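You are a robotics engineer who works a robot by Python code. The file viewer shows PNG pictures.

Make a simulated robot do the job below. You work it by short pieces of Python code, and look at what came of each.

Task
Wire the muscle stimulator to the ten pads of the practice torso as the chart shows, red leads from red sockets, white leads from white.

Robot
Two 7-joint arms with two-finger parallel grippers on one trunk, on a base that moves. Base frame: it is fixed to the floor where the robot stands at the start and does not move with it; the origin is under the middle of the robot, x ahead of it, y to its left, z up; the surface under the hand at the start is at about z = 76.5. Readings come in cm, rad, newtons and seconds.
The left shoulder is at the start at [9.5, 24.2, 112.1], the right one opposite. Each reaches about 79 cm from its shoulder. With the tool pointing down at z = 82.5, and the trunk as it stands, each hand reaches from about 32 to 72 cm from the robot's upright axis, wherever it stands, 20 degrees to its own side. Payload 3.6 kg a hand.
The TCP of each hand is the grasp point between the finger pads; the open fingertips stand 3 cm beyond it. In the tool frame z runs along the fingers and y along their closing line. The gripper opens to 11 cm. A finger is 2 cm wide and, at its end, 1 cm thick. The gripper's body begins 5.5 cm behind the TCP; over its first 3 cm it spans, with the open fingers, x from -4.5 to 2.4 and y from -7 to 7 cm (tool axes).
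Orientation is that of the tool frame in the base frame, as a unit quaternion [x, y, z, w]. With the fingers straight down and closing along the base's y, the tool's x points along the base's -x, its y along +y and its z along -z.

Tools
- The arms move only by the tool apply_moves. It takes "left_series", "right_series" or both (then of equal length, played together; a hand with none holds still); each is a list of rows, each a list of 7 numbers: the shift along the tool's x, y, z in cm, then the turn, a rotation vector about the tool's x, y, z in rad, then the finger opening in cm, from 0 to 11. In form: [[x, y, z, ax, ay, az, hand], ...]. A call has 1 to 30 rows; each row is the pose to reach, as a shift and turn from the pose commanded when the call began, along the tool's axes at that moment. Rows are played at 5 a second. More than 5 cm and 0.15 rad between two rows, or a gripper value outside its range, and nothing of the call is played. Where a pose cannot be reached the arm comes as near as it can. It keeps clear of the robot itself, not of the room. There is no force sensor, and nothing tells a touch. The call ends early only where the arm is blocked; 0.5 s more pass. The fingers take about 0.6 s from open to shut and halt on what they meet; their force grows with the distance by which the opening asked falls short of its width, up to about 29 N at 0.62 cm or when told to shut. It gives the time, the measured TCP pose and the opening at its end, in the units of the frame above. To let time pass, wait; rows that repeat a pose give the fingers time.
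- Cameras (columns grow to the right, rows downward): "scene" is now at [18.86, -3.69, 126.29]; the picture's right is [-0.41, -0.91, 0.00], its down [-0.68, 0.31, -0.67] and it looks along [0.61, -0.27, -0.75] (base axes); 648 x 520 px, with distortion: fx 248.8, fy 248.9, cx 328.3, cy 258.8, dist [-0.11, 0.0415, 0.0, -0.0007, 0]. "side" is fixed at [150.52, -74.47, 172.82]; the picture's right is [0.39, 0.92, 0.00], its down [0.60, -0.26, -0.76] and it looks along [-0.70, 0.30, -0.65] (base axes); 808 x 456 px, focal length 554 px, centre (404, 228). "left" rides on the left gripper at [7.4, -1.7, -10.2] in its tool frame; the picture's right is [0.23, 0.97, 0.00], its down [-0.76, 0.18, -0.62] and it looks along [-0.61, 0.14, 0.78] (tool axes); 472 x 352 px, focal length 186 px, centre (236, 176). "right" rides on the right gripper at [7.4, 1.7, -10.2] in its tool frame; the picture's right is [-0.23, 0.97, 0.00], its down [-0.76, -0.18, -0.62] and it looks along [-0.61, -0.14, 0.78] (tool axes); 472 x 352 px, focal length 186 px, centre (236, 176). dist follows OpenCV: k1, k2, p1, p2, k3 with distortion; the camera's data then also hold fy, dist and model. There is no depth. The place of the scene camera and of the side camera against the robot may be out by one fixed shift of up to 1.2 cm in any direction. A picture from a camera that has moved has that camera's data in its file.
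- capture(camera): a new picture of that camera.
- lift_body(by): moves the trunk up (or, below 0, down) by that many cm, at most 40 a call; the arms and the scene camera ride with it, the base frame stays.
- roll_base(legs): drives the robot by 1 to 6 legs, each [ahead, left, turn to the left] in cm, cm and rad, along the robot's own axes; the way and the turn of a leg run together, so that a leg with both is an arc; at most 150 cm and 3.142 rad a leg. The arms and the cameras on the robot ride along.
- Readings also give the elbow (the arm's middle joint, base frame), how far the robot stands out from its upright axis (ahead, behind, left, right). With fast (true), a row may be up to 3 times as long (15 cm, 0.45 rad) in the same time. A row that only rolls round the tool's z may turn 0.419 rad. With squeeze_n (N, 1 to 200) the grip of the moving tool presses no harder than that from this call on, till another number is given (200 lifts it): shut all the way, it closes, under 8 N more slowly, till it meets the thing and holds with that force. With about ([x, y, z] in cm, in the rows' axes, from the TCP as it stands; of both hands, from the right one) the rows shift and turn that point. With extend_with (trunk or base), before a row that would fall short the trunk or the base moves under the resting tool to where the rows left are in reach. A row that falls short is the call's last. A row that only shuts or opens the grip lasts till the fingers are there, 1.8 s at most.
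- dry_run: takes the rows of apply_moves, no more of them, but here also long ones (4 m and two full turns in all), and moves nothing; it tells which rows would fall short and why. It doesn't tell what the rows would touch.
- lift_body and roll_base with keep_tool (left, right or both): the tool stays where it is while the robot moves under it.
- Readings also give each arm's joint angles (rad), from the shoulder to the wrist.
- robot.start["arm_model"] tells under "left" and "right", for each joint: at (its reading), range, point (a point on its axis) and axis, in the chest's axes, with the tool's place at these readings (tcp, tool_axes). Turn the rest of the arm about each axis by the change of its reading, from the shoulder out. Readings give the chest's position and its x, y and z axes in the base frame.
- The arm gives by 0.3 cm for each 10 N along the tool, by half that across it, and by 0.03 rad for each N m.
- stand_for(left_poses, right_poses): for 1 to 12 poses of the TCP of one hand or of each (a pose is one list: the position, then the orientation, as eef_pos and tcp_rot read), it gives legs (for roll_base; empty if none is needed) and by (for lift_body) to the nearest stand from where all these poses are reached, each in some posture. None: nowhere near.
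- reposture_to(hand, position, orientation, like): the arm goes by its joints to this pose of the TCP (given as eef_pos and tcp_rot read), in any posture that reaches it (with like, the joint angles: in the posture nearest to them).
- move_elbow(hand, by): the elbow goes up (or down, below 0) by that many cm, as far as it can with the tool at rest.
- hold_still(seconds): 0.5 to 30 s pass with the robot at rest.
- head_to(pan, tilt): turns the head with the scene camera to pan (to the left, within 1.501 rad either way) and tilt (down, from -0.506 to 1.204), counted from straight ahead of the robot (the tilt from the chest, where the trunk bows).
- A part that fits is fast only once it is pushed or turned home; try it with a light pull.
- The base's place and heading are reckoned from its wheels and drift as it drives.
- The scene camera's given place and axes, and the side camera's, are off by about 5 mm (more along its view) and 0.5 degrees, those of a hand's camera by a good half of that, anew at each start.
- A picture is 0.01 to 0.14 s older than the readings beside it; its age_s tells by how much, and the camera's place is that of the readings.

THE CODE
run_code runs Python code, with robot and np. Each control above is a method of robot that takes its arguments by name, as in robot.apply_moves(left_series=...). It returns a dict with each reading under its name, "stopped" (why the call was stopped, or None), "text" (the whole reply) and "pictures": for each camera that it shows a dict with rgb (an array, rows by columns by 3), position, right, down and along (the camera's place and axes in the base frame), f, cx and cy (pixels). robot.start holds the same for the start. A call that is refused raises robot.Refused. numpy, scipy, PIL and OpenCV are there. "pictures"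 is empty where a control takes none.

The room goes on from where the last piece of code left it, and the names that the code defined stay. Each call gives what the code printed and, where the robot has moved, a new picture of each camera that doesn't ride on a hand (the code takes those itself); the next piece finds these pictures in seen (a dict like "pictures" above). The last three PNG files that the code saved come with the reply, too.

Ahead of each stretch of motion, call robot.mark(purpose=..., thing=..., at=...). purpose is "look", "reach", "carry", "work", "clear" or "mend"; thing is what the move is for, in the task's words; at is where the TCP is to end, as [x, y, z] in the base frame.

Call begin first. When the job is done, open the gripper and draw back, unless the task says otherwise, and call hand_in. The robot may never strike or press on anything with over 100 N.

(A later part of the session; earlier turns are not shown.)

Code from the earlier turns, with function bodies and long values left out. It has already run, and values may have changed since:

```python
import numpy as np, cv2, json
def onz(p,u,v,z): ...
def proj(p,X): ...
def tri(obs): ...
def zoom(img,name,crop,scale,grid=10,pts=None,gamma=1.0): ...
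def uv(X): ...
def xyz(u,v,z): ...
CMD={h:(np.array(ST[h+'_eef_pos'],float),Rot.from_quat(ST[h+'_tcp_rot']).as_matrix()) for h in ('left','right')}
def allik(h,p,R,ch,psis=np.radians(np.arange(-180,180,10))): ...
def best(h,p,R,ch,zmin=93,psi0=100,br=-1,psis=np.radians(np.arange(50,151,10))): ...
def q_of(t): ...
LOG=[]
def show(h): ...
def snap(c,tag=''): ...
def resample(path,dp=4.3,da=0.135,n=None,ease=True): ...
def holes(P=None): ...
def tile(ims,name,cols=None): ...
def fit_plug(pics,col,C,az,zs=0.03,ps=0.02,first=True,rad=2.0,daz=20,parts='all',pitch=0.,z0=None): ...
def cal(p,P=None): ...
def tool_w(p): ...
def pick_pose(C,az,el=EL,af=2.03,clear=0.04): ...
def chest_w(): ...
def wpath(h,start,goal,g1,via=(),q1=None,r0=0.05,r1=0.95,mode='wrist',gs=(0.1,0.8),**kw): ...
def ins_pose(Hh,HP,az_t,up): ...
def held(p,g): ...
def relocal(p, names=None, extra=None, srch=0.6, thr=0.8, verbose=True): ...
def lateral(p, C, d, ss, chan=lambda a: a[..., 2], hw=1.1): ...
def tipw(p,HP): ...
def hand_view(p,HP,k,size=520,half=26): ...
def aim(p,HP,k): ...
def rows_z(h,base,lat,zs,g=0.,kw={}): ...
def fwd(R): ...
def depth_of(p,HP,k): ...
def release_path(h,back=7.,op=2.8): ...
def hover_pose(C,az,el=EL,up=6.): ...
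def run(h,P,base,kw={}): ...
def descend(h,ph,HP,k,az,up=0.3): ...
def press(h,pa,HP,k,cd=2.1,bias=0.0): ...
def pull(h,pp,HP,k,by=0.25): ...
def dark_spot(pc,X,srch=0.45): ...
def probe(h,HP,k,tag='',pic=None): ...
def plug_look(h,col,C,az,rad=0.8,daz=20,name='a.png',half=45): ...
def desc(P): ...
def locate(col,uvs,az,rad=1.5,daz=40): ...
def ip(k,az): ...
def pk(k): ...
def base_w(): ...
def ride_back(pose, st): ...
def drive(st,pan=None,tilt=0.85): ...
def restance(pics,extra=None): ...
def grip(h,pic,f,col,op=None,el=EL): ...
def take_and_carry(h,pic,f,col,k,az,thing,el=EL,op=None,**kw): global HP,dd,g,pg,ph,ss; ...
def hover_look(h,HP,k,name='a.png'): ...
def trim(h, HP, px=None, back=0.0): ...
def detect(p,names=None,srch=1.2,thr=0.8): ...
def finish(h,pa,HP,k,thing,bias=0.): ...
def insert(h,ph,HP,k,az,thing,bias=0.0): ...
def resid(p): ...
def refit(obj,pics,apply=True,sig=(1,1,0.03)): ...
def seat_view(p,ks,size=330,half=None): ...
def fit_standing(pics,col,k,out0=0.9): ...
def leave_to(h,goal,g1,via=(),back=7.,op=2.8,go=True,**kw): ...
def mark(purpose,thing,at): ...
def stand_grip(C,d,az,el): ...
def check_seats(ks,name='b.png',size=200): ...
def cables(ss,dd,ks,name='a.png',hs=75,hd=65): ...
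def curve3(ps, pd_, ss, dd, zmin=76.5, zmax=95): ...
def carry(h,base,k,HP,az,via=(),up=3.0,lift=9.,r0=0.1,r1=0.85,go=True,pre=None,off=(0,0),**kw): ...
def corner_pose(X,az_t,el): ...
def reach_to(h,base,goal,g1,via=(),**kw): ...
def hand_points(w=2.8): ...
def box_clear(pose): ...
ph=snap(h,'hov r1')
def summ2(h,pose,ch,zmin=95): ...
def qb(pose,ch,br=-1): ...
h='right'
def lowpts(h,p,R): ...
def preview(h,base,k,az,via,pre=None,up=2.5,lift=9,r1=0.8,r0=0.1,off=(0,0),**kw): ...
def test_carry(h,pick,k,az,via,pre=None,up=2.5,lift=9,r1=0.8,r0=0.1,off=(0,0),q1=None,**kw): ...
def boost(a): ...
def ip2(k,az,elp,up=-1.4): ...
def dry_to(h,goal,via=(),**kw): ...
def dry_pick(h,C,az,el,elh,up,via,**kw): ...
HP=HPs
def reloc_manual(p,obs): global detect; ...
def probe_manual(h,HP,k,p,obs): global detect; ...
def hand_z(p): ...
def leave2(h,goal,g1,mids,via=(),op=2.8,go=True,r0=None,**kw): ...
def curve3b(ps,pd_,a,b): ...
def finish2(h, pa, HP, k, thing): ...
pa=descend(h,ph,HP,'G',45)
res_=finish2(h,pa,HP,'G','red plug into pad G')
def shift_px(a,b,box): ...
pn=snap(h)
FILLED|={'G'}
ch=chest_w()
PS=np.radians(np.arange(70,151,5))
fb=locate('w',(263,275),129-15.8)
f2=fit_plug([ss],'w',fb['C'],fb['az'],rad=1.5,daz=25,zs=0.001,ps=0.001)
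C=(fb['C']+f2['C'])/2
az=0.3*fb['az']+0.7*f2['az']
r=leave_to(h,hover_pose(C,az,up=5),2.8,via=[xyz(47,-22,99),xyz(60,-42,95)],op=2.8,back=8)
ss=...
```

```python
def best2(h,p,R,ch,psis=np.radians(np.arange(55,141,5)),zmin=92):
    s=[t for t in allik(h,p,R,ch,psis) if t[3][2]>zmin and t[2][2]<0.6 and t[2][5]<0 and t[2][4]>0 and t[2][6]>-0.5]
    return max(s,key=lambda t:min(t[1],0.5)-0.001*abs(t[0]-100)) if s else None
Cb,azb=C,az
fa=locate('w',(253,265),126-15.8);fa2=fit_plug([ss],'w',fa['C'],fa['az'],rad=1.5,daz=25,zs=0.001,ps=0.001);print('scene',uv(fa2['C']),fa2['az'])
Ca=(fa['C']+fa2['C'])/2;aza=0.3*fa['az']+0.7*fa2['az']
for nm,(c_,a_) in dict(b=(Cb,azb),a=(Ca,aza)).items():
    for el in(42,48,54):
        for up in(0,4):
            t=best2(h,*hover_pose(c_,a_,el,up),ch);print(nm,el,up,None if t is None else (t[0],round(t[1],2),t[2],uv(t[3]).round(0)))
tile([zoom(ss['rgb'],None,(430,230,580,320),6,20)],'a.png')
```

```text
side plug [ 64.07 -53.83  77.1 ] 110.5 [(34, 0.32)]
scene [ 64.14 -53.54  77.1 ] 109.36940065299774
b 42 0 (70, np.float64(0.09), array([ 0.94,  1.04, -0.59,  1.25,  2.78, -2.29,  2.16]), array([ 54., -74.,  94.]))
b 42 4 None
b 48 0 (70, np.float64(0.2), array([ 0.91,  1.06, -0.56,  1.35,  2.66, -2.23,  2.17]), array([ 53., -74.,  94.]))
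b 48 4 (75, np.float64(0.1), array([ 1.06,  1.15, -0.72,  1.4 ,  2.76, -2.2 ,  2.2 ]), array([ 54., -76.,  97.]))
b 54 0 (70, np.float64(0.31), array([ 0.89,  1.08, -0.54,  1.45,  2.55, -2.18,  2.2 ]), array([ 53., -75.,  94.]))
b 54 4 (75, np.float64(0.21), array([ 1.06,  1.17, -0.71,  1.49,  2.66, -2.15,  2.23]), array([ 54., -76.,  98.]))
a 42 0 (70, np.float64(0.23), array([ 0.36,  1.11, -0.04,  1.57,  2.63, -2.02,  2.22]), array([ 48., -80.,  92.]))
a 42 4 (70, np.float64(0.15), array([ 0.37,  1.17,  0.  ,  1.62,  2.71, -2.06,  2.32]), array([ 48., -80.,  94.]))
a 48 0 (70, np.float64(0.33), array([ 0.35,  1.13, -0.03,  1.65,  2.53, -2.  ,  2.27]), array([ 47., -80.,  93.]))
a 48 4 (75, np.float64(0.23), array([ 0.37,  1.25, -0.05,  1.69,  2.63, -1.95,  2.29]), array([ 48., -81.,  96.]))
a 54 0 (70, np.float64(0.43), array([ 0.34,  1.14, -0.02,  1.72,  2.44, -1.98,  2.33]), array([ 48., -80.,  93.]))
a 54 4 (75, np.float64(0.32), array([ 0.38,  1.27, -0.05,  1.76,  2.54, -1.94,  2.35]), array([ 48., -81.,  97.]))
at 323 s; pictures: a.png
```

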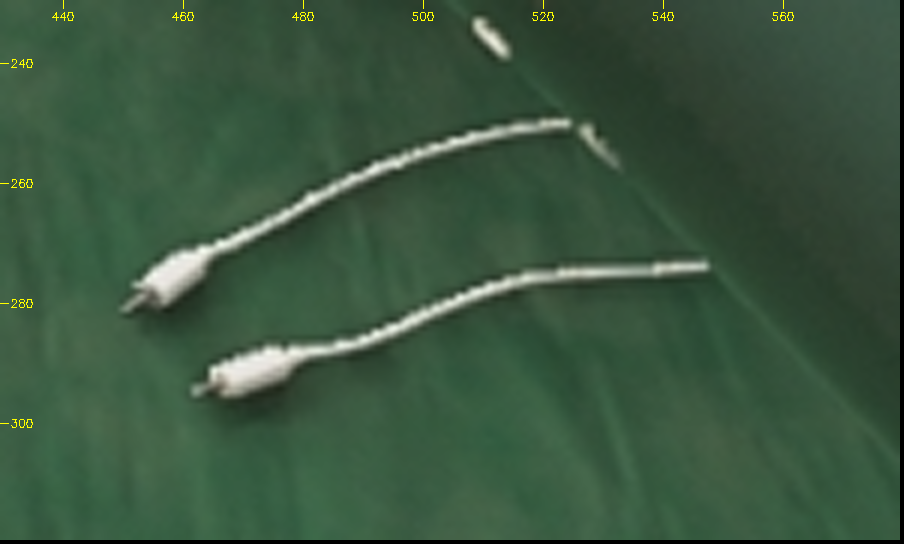

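```python
C,az=Cb,azb
t=best2(h,*hover_pose(C,az,54,4),ch);q1=t[2]
via=[xyz(47,-22,99),xyz(60,-40,94)]
print(dry_pick(h,C,az,48,54,4,via,q1=q1))
base=CMD[h];p,R=base;mid=p-8*R[:,2];goal=hover_pose(C,az,54,4)
L=np.linalg.norm(np.diff(np.array([p,mid,*via,goal[0]]),axis=0),axis=1).sum()
P=resample(wpath(h,(p,R,2.8),goal,2.8,via=[mid,*via],r0=7.2/L,r1=0.95,q1=q1));print(len(P))
for p_,R_,_ in P[::2]:
    a,b,c=lowpts(h,p_,R_);print(uv(p_).round(0),'ftip',uv(p_+3*R_[:,2]).round(0),'body low',uv(c).round(0),'wrist',uv(p_-22*R_[:,2]).round(0))
```

```text
every row is in reach
19
[45. -7. 89.] ftip [46. -5. 87.] body low [ 36. -14.  90.] wrist [ 34. -18. 105.]
[ 43. -11.  94.] ftip [ 45. -10.  91.] body low [ 33. -17.  96.] wrist [ 32. -21. 110.]
[ 45. -17.  96.] ftip [ 46. -16.  94.] body low [ 43. -25.  99.] wrist [ 34. -22. 115.]
[ 47. -22.  98.] ftip [ 49. -22.  96.] body low [ 44. -30. 102.] wrist [ 38. -25. 118.]
[ 51. -27.  97.] ftip [ 52. -27.  95.] body low [ 47. -35. 102.] wrist [ 45. -28. 118.]
[ 55. -33.  96.] ftip [ 55. -33.  93.] body low [ 50. -39. 101.] wrist [ 52. -33. 118.]
[ 59. -39.  94.] ftip [ 59. -38.  91.] body low [ 61. -47.  99.] wrist [ 61. -39. 116.]
[ 63. -44.  91.] ftip [ 62. -43.  88.] body low [ 71. -41.  95.] wrist [ 69. -47. 112.]
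[ 66. -49.  87.] ftip [ 65. -48.  84.] body low [ 76. -47.  89.] wrist [ 75. -55. 105.]
[ 69. -52.  84.] ftip [ 68. -51.  81.] body low [ 79. -51.  85.] wrist [ 79. -61. 101.]
at 323 s; pictures: scene, side
```

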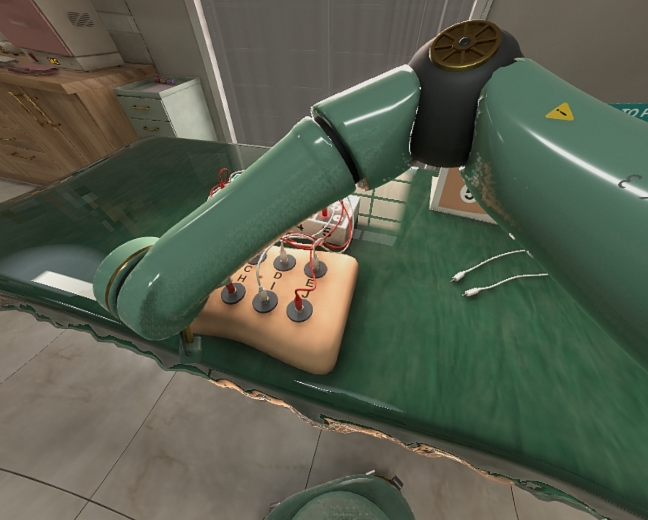

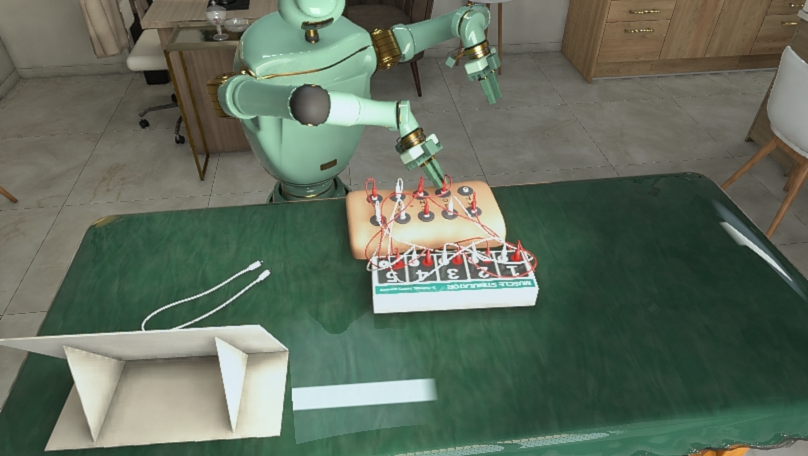

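```python
sc=[p for p in LOG if p['cam']=='scene' and p['stance']==5];s_=LOG[[p['id'] for p in sc if 230<p['id']<238][0]];dd=snap('side')
print(uv(tri([(cal(s_),461,94),(cal(dd),259,325)])[0]),uv(onz(cal(s_),429,209,76.5)),uv(onz(cal(s_),594,244,76.5)),uv(onz(cal(dd),288,350,76.5)))
print(uv(onz(cal(dd),0,340,106)),uv(onz(cal(dd),259,325,106)))
tile([zoom(s_['rgb'],None,(400,70,648,270),3,20)],'a.png')
```

```text
[105.6  -45.64 102.56] [ 91.3  -44.75  76.5 ] [ 89.56 -87.87  76.5 ] [ 90.59 -44.98  76.5 ]
[106.59 -83.02 106.  ] [108.56 -44.98 106.  ]
at 323 s; pictures: a.png
```

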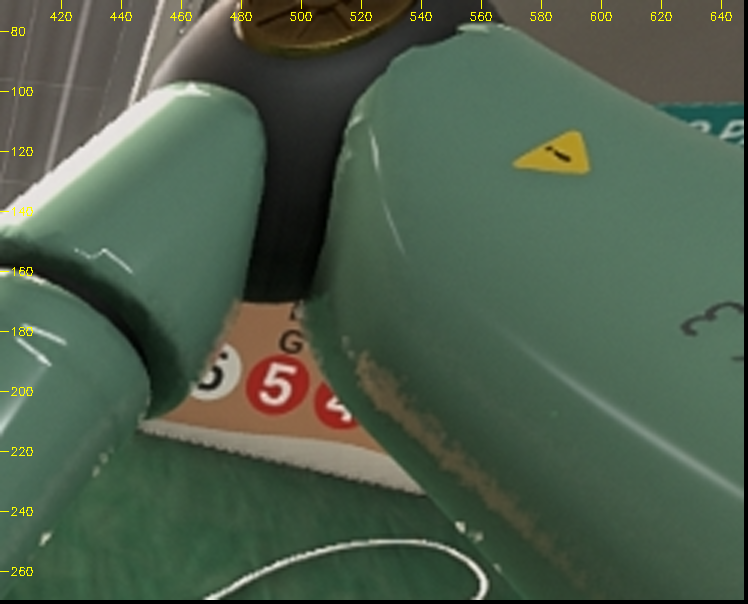

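```python
mark('reach','white lead for channel 5',pick_pose(C,az,48)[0])
r=leave_to(h,hover_pose(C,az,54,4),2.8,via=via,op=2.8,back=8,q1=q1)
if r:
    p1,f=plug_look(h,'w',C,az,0.8)
    ss=snap('scene');relocal(ss,verbose=False);dd=snap('side');cables(ss,dd,['r4','w4','r5','w5'],'b.png',hs=55,hd=60)
    check_seats(['G','H','I','J','w4','r5'],'c.png')
```

```text
right t 327.6 uv [ 68.55 -51.97  83.55] w 2.85 q [ 2.06  1.25 -2.06  1.49  2.81 -1.7   1.81] elbow [ 55.05 -75.62 106.95] bow 16.3
plug [ 67.74 -51.34  77.11] 125.1 [(33, 0.48)]
torso (array([-0.01,  0.02]), np.float64(-0.0), 1, 0.01) stim (array([ 0.12, -0.03]), np.float64(0.11), 1, 0.06)
at 328 s; pictures: scene, side, a.png, b.png, c.png
```

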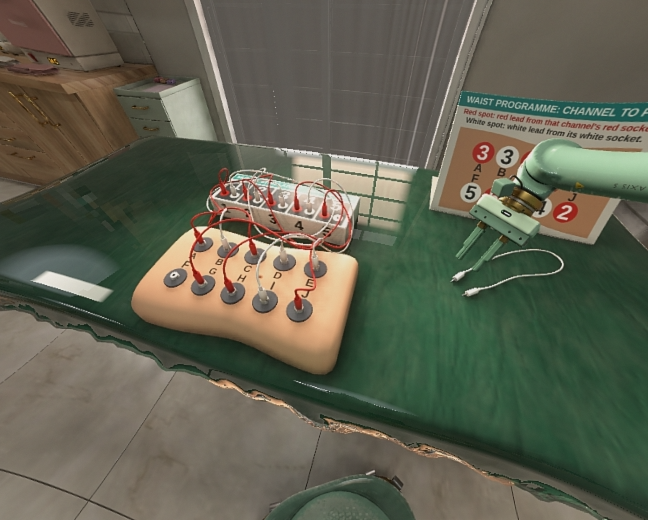

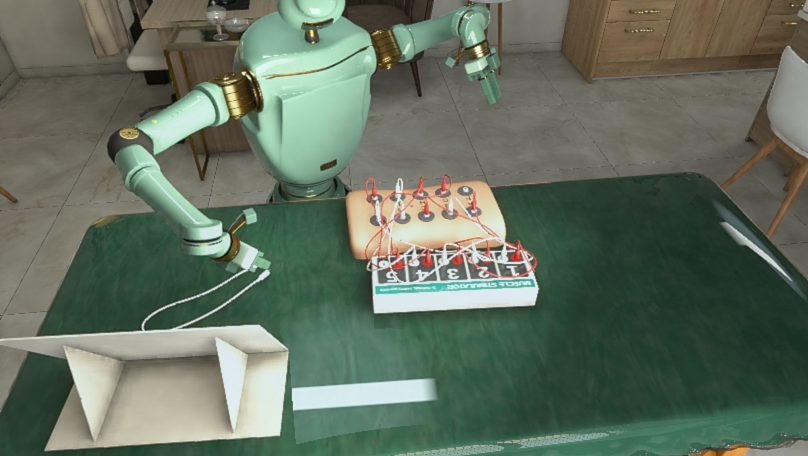

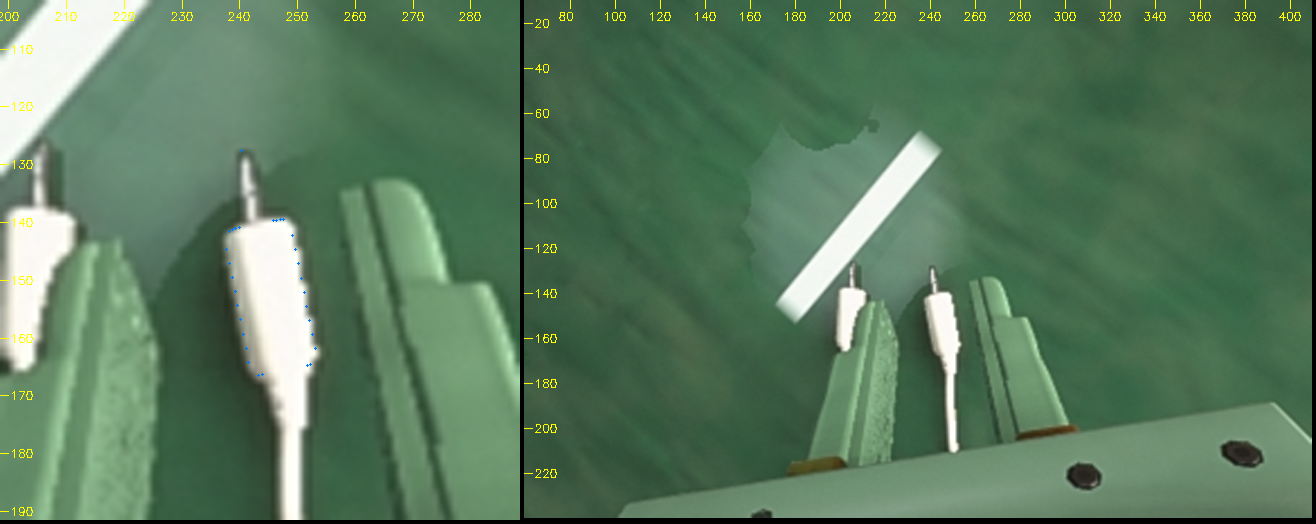

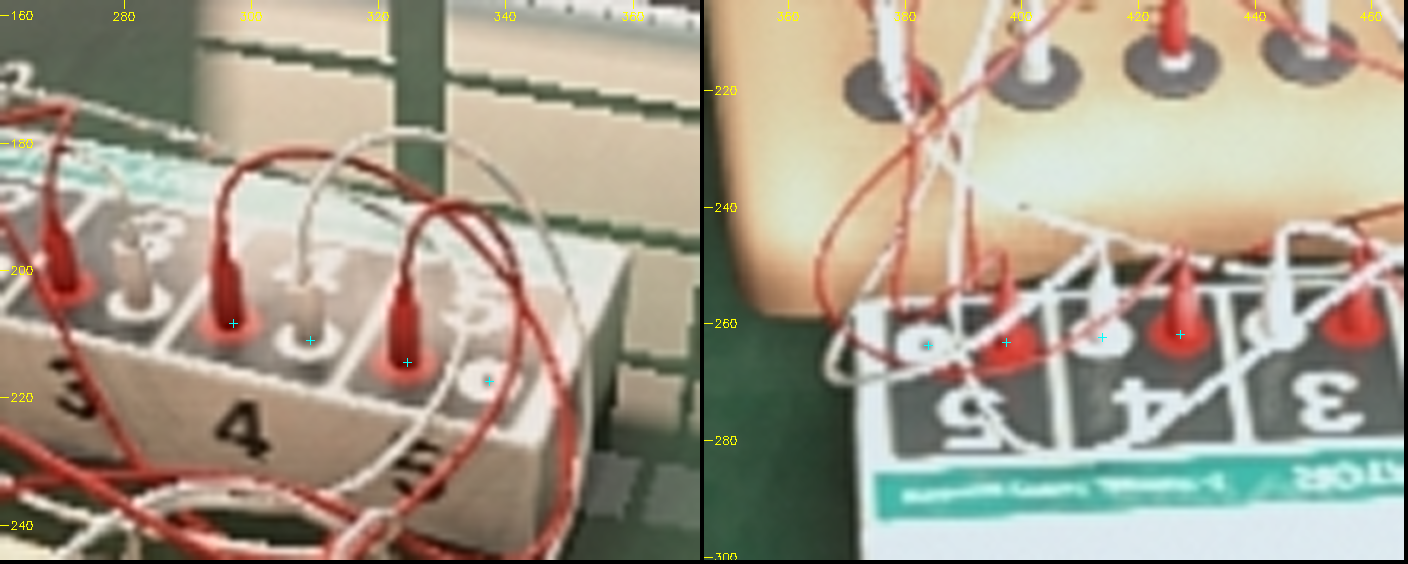

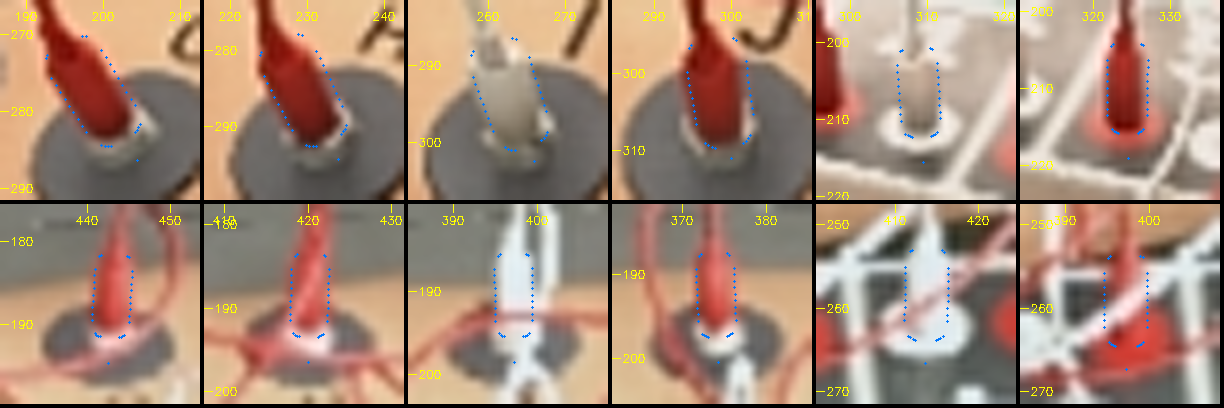

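```python
print('r5 strand');curve3([(326,193),(330,189.7),(335,190),(339,194),(341.5,201),(342,209),(340,217),(336,225),(330,233),(323,240)],[(397,253),(396,248.5),(393,250),(390,254),(386,258),(382,260),(379.5,259),(378.7,254),(379.3,246),(380.3,238),(381,230),(381,220),(381,210)],ss,dd)
print('r4 strand');curve3([(331,191),(339,199),(345,209),(349,219),(350.5,230),(348,241)],[(412,262),(405,266),(397,269),(389,269),(380,267),(372,262),(367,256),(365.5,250),(367,241),(373,233)],ss,dd)
print('w4 strand');curve3([(341,185),(347,194),(351,205),(352.5,218),(351.5,231)],[(395,260),(388,265),(381,268),(373,270),(367.5,268),(368,263),(372,256),(378,246)],ss,dd)
print(uv(holes()['w5']))
```

```text
r5 strand
(326, 193) [[73.9, -19.8, 87.7]]
(330, 189.7) [[75.5, -20.0, 87.6], [74.7, -20.3, 88.2], [66.8, -22.5, 93.4]]
(335, 190) [[75.5, -21.3, 87.8], [69.5, -22.8, 91.8]]
(339, 194) [[75.7, -22.2, 86.8], [71.4, -23.1, 89.7]]
(341.5, 201) [[74.9, -23.0, 85.5], [72.4, -23.5, 87.4]]
(342, 209) [[73.6, -23.5, 84.4], [72.5, -23.7, 85.2]]
(340, 217) [[72.2, -23.4, 83.1], [71.2, -23.6, 84.0]]
(336, 225) [[71.0, -22.9, 81.7], [68.9, -23.3, 83.5]]
(330, 233) [[69.3, -21.9, 80.5], [66.0, -22.8, 83.6]]
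(323, 240) [[67.4, -20.9, 79.7], [62.9, -22.3, 84.3]]
r4 strand
(331, 191) [[78.2, -19.7, 85.5]]
(339, 199) [[77.0, -21.9, 84.5]]
(345, 209) [[75.0, -23.9, 83.5], [69.1, -25.1, 88.0]]
(349, 219) [[72.5, -25.4, 82.8], [68.7, -26.1, 86.0]]
(350.5, 230) [[68.7, -26.6, 83.1]]
(348, 241) [[67.1, -26.5, 81.3]]
w4 strand
(341, 185) [[78.5, -21.9, 87.4]]
(347, 194) [[77.8, -23.6, 85.7], [74.0, -24.3, 88.3]]
(351, 205) [[76.3, -25.0, 83.9], [73.8, -25.4, 85.7]]
(352.5, 218) [[74.0, -26.0, 82.0], [72.8, -26.2, 83.0]]
(351.5, 231) [[71.5, -26.4, 80.3]]
[ 72.95 -22.66  82.3 ]
at 328 s; pictures: none, as the robot has not moved
```

```python
HPs=HP;e=np.radians(48);HP=dict(HPs);HP['d']=np.array([np.sin(e),0,np.cos(e)]);HP['C']=np.array([-0.15,0,2.96]);HP['tip']=HP['C']+2.7*HP['d']
via=[xyz(69,-41,92)]
test_carry(h,pick_pose(f['C'],f['az'],48),'w5',65,via,pre=[(-0.8,-3.5,2.5)],lift=4,r0=0.03,r1=0.85,up=3.2,off=(0,0.5))
HP=HPs
```

```text
goal psi 100 margin 0.7 [ 1.99  0.86 -1.84  1.81  1.37 -0.73  0.78] elbow [ 60. -65. 108.]
20 rows
[ 69. -53.  81.] tip [ 66. -50.  78.] body low [ 70. -62.  82.] z [-0.5   0.41 -0.76] x [-0.61  0.45  0.65]
[ 69. -50.  86.] tip [ 66. -47.  82.] body low [ 72. -59.  87.] z [-0.31  0.34 -0.89] x [-0.87  0.28  0.41]
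[ 69. -45.  89.] tip [ 67. -44.  84.] body low [ 74. -54.  91.] z [-0.11  0.33 -0.94] x [-0.99  0.05  0.14]
[ 69. -41.  92.] tip [ 68. -40.  87.] body low [ 68. -50.  94.] z [ 0.07  0.37 -0.93] x [-0.97 -0.2  -0.16]
[ 70. -37.  92.] tip [ 70. -35.  87.] body low [ 70. -46.  94.] z [ 0.22  0.46 -0.86] x [-0.8  -0.42 -0.42]
[ 70. -32.  92.] tip [ 71. -30.  88.] body low [ 73. -41.  94.] z [ 0.3   0.58 -0.76] x [-0.53 -0.56 -0.64]
[ 72. -26.  91.] tip [ 73. -23.  87.] body low [ 64. -37.  91.] z [ 0.31  0.67 -0.67] x [-0.28 -0.61 -0.74]
[ 72. -24.  90.] tip [ 73. -22.  86.] body low [ 65. -36.  90.] z [ 0.31  0.67 -0.67] x [-0.28 -0.61 -0.74]
every row is in reach
at 328 s; pictures: scene, side
```

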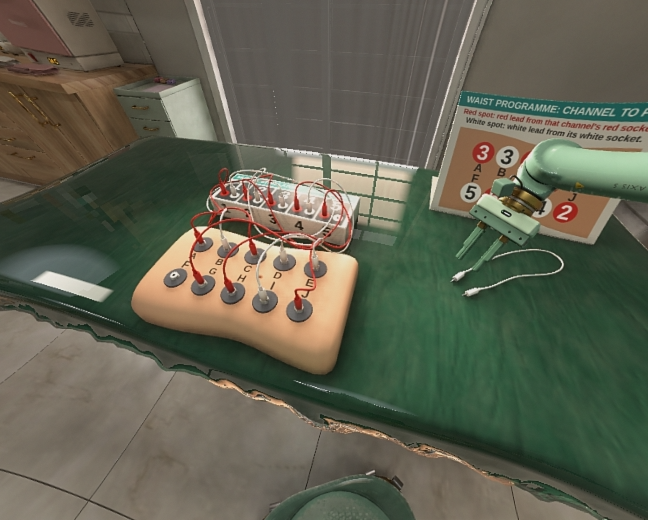

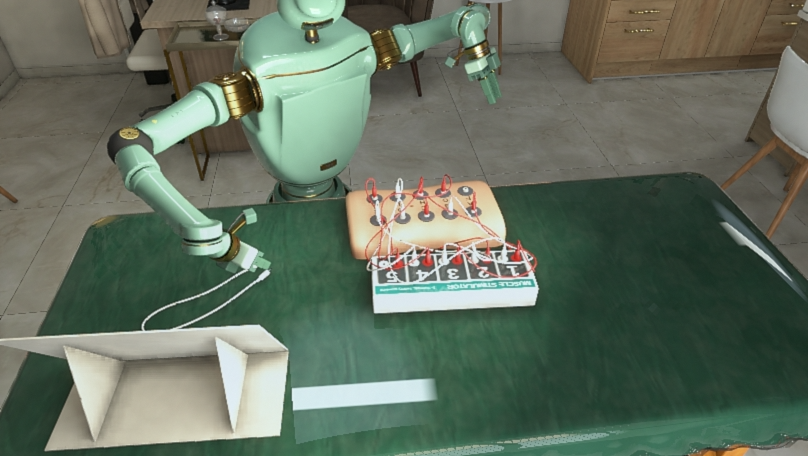

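```python
ok=take_and_carry(h,p1,f,'w','w5',65,'white lead to white socket 5',el=48,via=via,pre=[(-0.8,-3.5,2.8)],lift=4,r0=0.03,r1=0.85,up=3.0,off=(0,0.5))
```

```text
w 1.04 tool-cmd [-0.03  0.08  0.01] C [-0.17 -0.02  2.96] d [0.745, 0.0, 0.667] tip [ 1.84 -0.02  4.75] [(28, 0.49)] moved [-0.03  0.03 -0.01]
goal psi 100 margin 0.7 [ 1.97  0.86 -1.84  1.81  1.35 -0.72  0.79] elbow [ 60. -65. 108.]
right t 333.5 uv [ 71.59 -23.66  90.06] w 1.04 q [ 1.67  0.87 -1.43  1.81  1.36 -0.94  0.72] elbow [ 59.28 -65.33 102.3 ] bow 16.2
relocal right 1 fix [-0.087, 0.03, -0.04, -0.0, 0.001, 0.001] rms 0.09
hole-tip: ahead -0.70 left -0.13 down 3.16 axis tilt deg [ 0.3 -0.1]
side offs [0.02 0.37 0.43 0.29 0.25] widths [1.71 1.02 0.79 1.01 1.02]
at 333 s; pictures: scene, side, a.png
```

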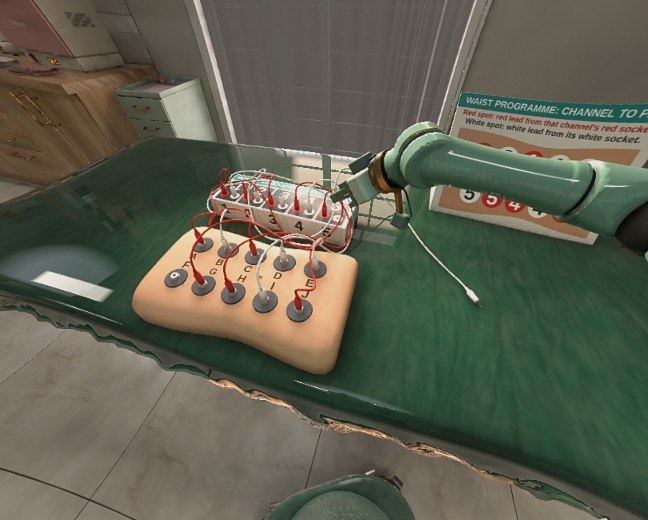

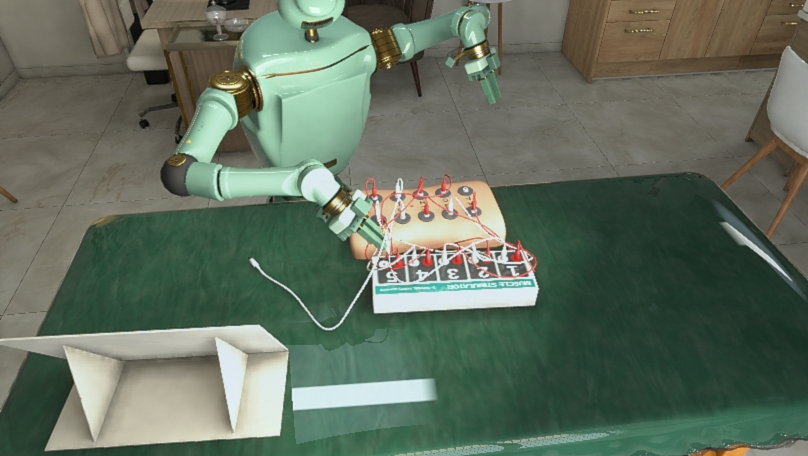

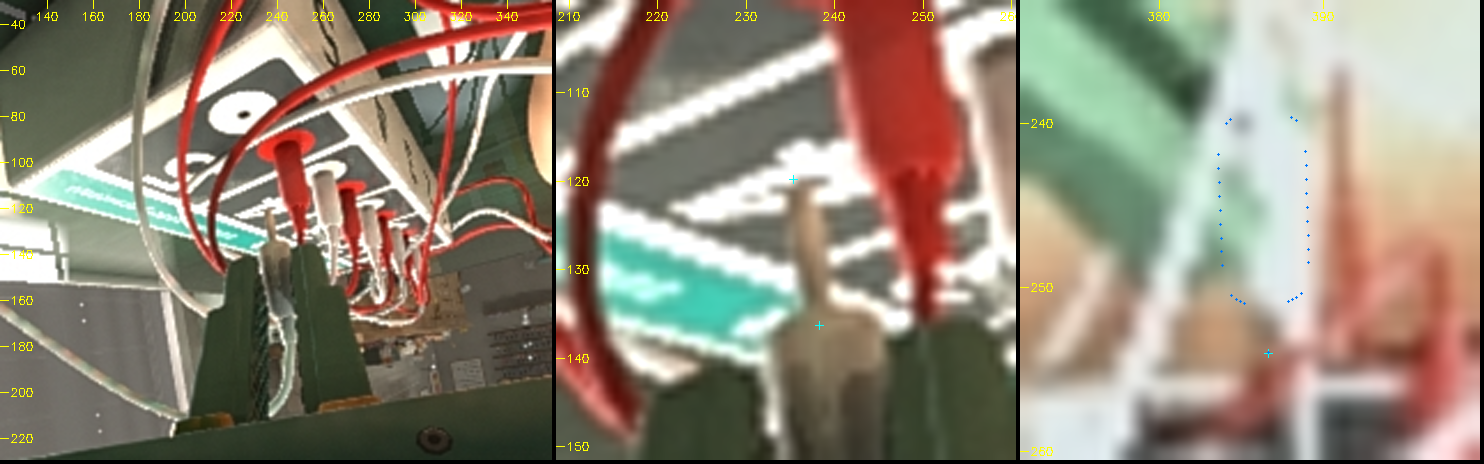

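```python
trim(h,HP,(236.0,120.2))
sp=[p for p in LOG if p['cam']=='scene'][-2]
tile([zoom(ph['rgb'],None,(190,30,310,150),5,10,pts=proj(cal(ph),np.array([holes()['w5']]))),zoom(dd['rgb'],None,(365,225,410,275),12,10,pts=proj(cal(dd),np.array([holes()['w5']])))],'a.png')
X=curve3b([(212,125),(214,110),(221,96),(232,83),(246,71),(262,61),(285,51)],[(393,250),(390,254),(386,258),(382,260),(379.5,259),(378.7,254),(379.3,246),(380.3,238),(381,230),(381,220)],ph,dd)
print('with scene');X2=curve3b([(212,125),(214,110),(221,96),(232,83),(246,71),(262,61),(285,51)],[(335,190),(339,194),(341.5,201),(342,209),(340,217),(336,225),(330,233),(323,240)],ph,[p for p in LOG if p['cam']=='scene' and p['id']<ph['id']][-1])
print(uv(holes()['w5']),uv(tipw(ph,HP)[0]))
```

```text
trim [-0.05  0.05 -0.01]
(212, 125) [ 74.89 -22.93  85.51] 0.0
(214, 110) [ 73.93 -23.58  84.75] 0.0
(221, 96) [ 73.07 -23.56  83.96] 0.0
(232, 83) [ 72.32 -22.86  83.  ] 0.0
(246, 71) [ 71.26 -22.25  82.28] 0.0
(262, 61) [ 70.1  -21.54  81.74] 0.0
(285, 51) [ 67.94 -23.23  83.12] 0.0
with scene
(212, 125) [ 74.81 -23.03  85.56] 0.0
(214, 110) [ 74.14 -23.31  84.6 ] 0.01
(221, 96) [ 73.15 -23.46  83.91] 0.01
(232, 83) [ 71.97 -23.49  83.42] 0.01
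(246, 71) [ 70.78 -23.29  83.  ] 0.0
(262, 61) [ 69.54 -23.15  82.86] 0.0
(285, 51) [ 68.02 -22.85  82.86] 0.0
[ 72.95 -22.66  82.3 ] [ 73.1  -21.93  85.52]
at 333 s; pictures: a.png
```

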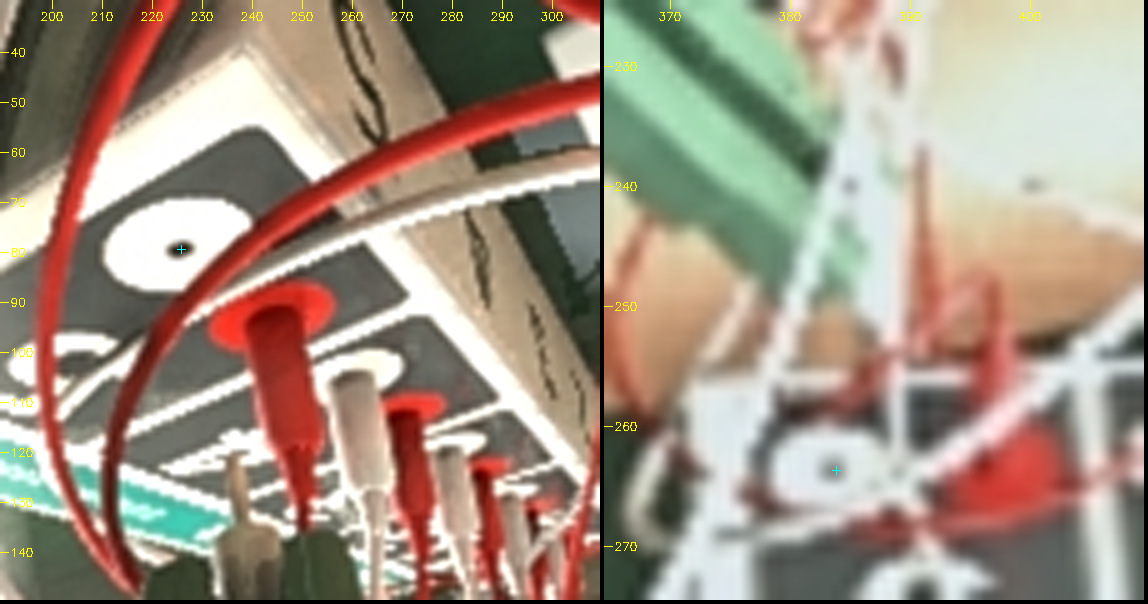

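```python
base=tool_w(ph);gi=ins_pose(holes()['w5'],HP,65,0.3);fw=fwd(gi[1]);R=gi[1]
mark('carry','white plug over white socket 5',gi[0])
P=[(gi[0]+0.95*fw+[0,0,1.6],R,0.),(gi[0]+fw+[0,0,0.5],R,0.),(gi[0]+fw+[0,0,0.0],R,0.),(gi[0]+0.5*fw,R,0.),(*gi,0.)]
run(h,P,base)
pa=probe(h,HP,'w5','above');dd=snap('side');ss=snap('scene')
tile([zoom(pa['rgb'],None,(185,70,295,160),6.2,10,pts=proj(cal(pa),np.array([holes()['w5'],tipw(pa,HP)[0]]))),zoom(ss['rgb'],None,(315,190,365,240),11,10,pts=proj(cal(ss),np.array([holes()['w5']])))],'a.png')
```

```text
above  t 334.7 depth -0.29 cmd-depth -0.29 ahead -0.03 left 0.02 tilt -0.33 0.06 ['w5'] [ 0.02 -0.09]
at 335 s; pictures: scene, side, a.png
```

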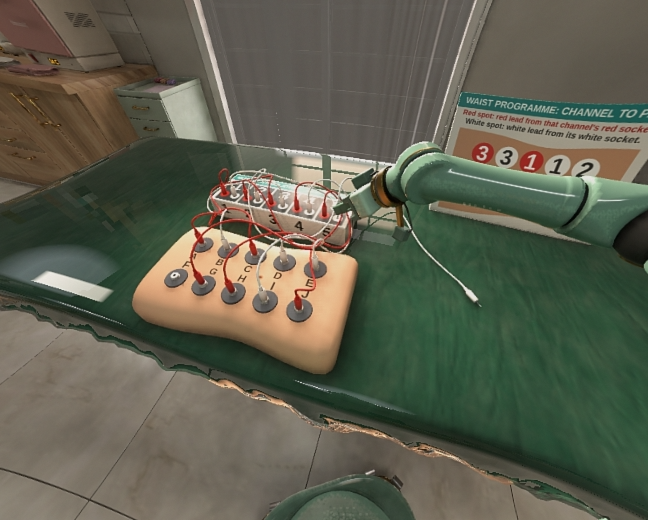

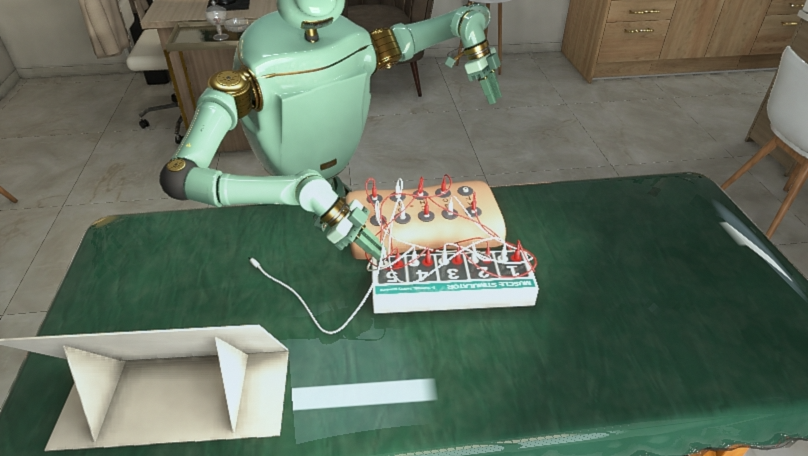

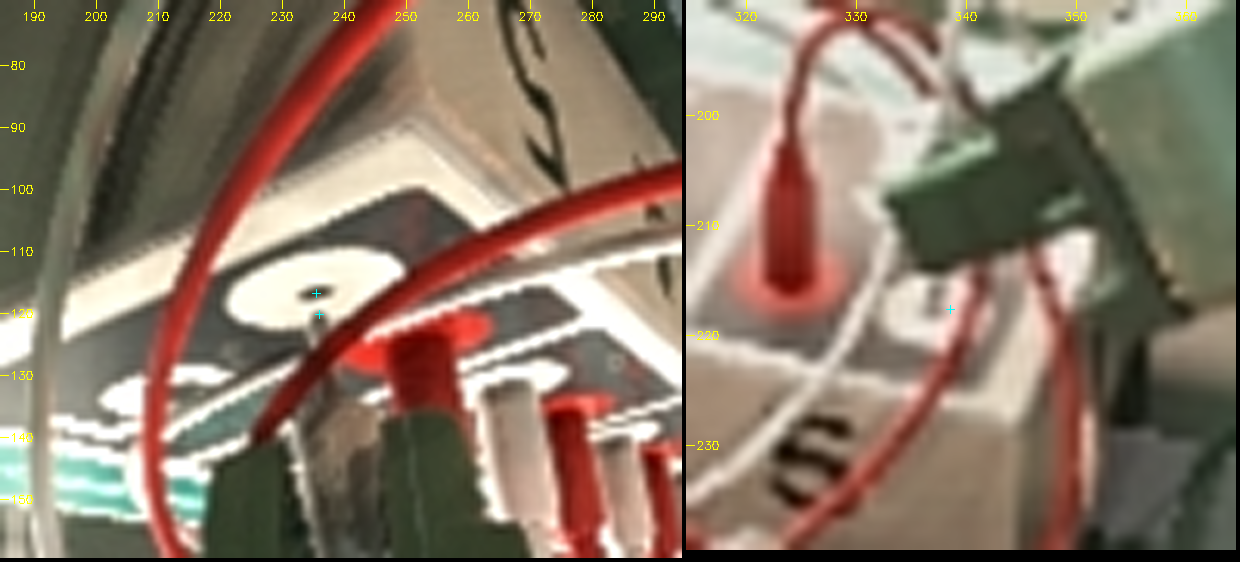

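```python
prev=[p for p in LOG if p['cam']=='scene' and 'fix' in p][-1]
print('shift of the box between scene pictures',shift_px(prev,ss,(290,195,330,225)),proj(cal(prev),holes()['w5']),proj(cal(ss),holes()['w5']))
sh=shift_px(prev,ss,(290,195,330,225))[0]
poly=np.array([(342,210),(341.3,214),(340.3,218),(338.3,223),(335,228.3),(330,234),(324,239)])-sh
X=curve3b([(227.5,138),(232,131.5),(237,126),(243,121),(252,114.5),(262,109),(275,103.5)],poly,pa,prev)
print([round(float(np.linalg.norm((x-holes()['w5'])[:2])),2) for x in X])
print([(round(float((x-holes()['w5'])@fw),2),round(float((x-holes()['w5'])@np.cross(fw,[0,0,1])),2),round(x[2]-82.3,2)) for x in X])
```

```text
shift of the box between scene pictures (array([-0.07,  0.44], dtype=float32), 0.961) [337.39 217.33] [338.46 217.59]
(227.5, 138) [ 73.54 -23.51  84.08] 0.0
(232, 131.5) [ 72.99 -23.55  83.73] 0.0
(237, 126) [ 72.44 -23.57  83.47] 0.0
(243, 121) [ 71.84 -23.59  83.29] 0.0
(252, 114.5) [ 71.04 -23.53  83.07] 0.0
(262, 109) [ 70.23 -23.47  82.97] 0.0
(275, 103.5) [ 69.28 -23.32  82.9 ] 0.0
[1.04, 0.89, 1.04, 1.45, 2.1, 2.84, 3.73]
[(-0.52, 0.9, np.float64(1.78)), (-0.79, 0.41, np.float64(1.43)), (-1.04, -0.08, np.float64(1.17)), (-1.32, -0.61, np.float64(0.99)), (-1.6, -1.36, np.float64(0.77)), (-1.89, -2.12, np.float64(0.67)), (-2.15, -3.05, np.float64(0.6))]
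at 335 s; pictures: none, as the robot has not moved
```

```python
res_=finish2(h,pa,HP,'w5','white plug into white socket 5');show(h)
ss=snap('scene');dd=snap('side')
tile([zoom(ss['rgb'],None,(315,190,365,240),11,10),zoom(res_[-1]['rgb'],None,(195,100,285,170),7.8,10)],'b.png')
if len(res_)==3: print(shift_px(res_[1],res_[2],(212,104,262,130)))
```

```text
no holes in 276
press  t 336.2 depth 1.39 cmd-depth 2.06 ahead 0.02 left 0.04 tilt 0.73 -0.20 [] 
depth by the arm 1.44
no holes in 277
pull   t 336.8 depth 1.33 cmd-depth 1.24 ahead 0.03 left 0.07 tilt -0.17 0.03 [] 
after pull 1.41
right t 336.8 uv [ 71.38 -24.44  85.43] w 1.04 q [ 1.57  0.88 -1.44  1.8   1.25 -0.87  0.71] elbow [ 59.37 -65.54  99.98] bow 16.2
(array([-0.31, -0.57], dtype=float32), 0.98)
at 337 s; pictures: scene, side, a.png, b.png
```

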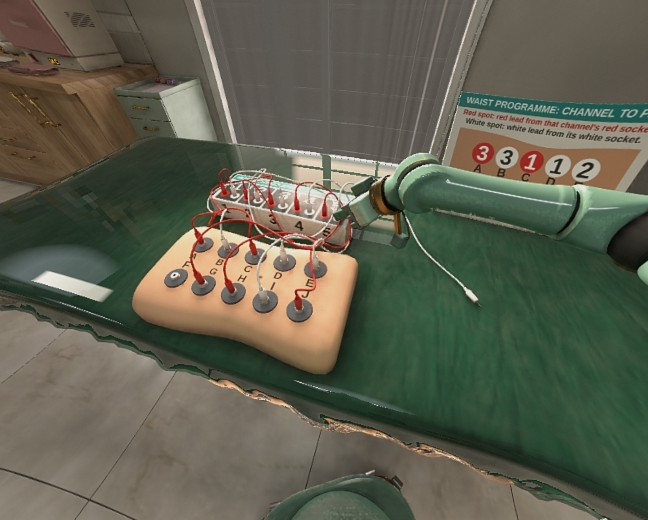

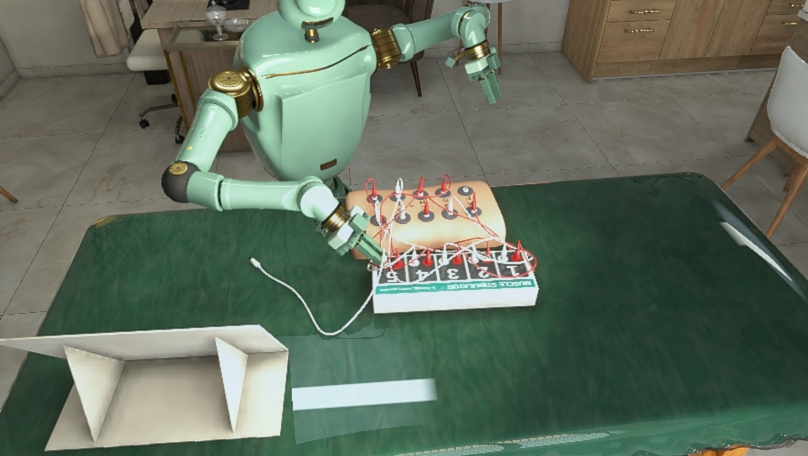

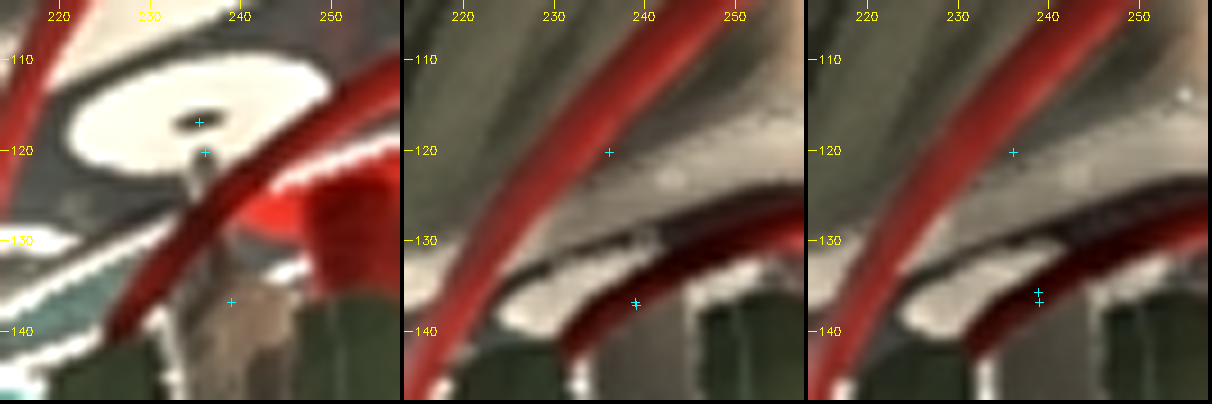

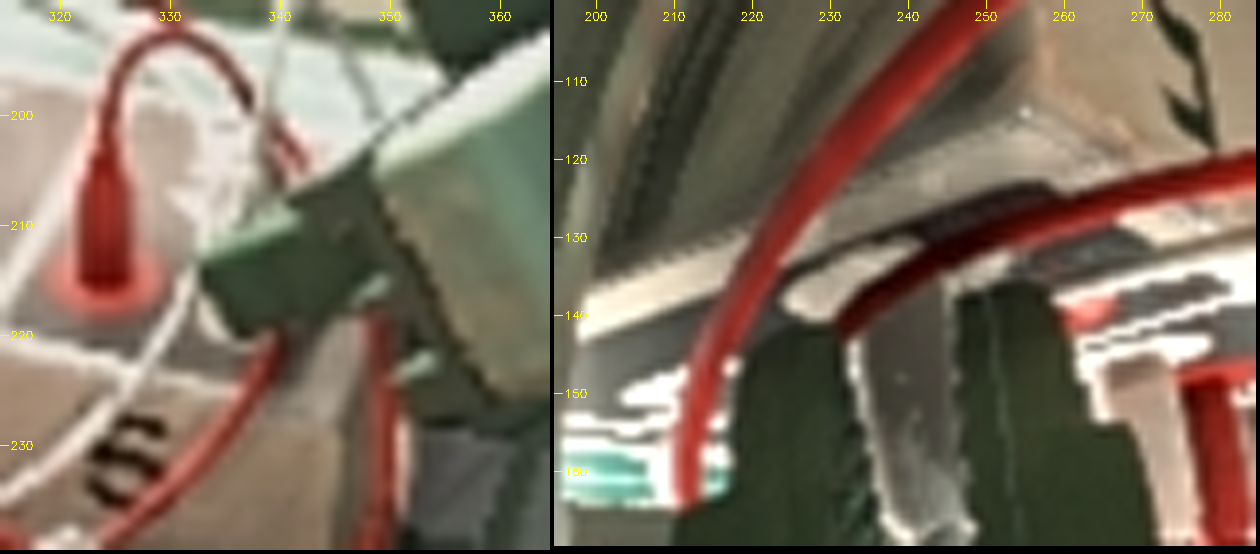

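```python
FILLED|={'w5'}
fb=locate('w',(256,264),215-15.8)
ss=snap('scene');f2=fit_plug([ss],'w',fb['C'],fb['az'],rad=1.5,daz=25,zs=0.001,ps=0.001);print('scene',uv(f2['C']),f2['az'],f2['rms'])
C=(fb['C']+f2['C'])/2;az=0.25*fb['az']+0.75*f2['az'];ch=chest_w()
for el in(44,48,51,54,57,61):
    o=[]
    for up in(0,4):
        t=best2(h,*hover_pose(C,az,el,up),ch);o.append(None if t is None else (t[0],round(t[1],2),t[2]))
    print(el,o)
```

```text
side plug [ 62.97 -53.88  77.1 ] 196.6 [(34, 0.25)]
scene [ 63.11 -53.49  77.1 ] 202.40493237703316 [(34, 0.27)]
44 [(115, np.float64(0.01), array([ 1.92,  0.85, -2.13,  1.42,  2.85, -2.3 ,  1.21])), None]
48 [(110, np.float64(0.1), array([ 1.89,  0.92, -2.03,  1.49,  2.76, -2.29,  1.25])), None]
51 [(110, np.float64(0.16), array([ 1.92,  0.94, -2.05,  1.54,  2.7 , -2.21,  1.21])), (115, np.float64(0.06), array([ 2.13,  0.93, -2.23,  1.58,  2.81, -2.2 ,  1.19]))]
54 [(105, np.float64(0.22), array([ 1.85,  1.  , -1.92,  1.59,  2.64, -2.23,  1.26])), (110, np.float64(0.11), array([ 2.08,  0.98, -2.12,  1.63,  2.75, -2.21,  1.24]))]
57 [(105, np.float64(0.28), array([ 1.88,  1.03, -1.94,  1.64,  2.58, -2.15,  1.23])), (110, np.float64(0.17), array([ 2.12,  1.01, -2.15,  1.68,  2.69, -2.14,  1.21]))]
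61 [(105, np.float64(0.36), array([ 1.92,  1.07, -1.97,  1.7 ,  2.5 , -2.06,  1.19])), (110, np.float64(0.25), array([ 2.18,  1.04, -2.19,  1.74,  2.61, -2.04,  1.17]))]
at 337 s; pictures: none, as the robot has not moved
```

```python
q1=best2(h,*hover_pose(C,az,60,4),ch)[2];via=[xyz(66,-42,91)]
t=dry_pick(h,C,az,51,60,4,via,q1=q1);print(t)
if 'every row' in t:
    mark('reach','other plug of the white lead 5',pick_pose(C,az,51)[0])
    r=leave_to(h,hover_pose(C,az,60,4),2.8,via=via,op=2.2,back=8,q1=q1)
    if r:
        p1,f=plug_look(h,'w',C,az,0.8)
        ss=snap('scene');dd=snap('side');tile([zoom(ss['rgb'],None,(130,150,400,340),4,20)],'b.png')
        check_seats(['r4','w4','r5','w5'],'c.png')
```

```text
every row is in reach
right t 340.7 uv [ 63.73 -52.46  83.71] w 2.75 q [ 1.97  1.08 -1.92  1.72  2.63 -2.23  1.31] elbow [ 57.79 -71.23 107.18] bow 16.0
plug [ 63.1  -53.85  77.11] 201.9 [(34, 0.44)]
torso (array([0.02, 0.01]), np.float64(-0.02), 1, 0.01) stim (array([0., 0.]), np.float64(0.0), 0, 0.0)
at 341 s; pictures: scene, side, a.png, b.png, c.png
```

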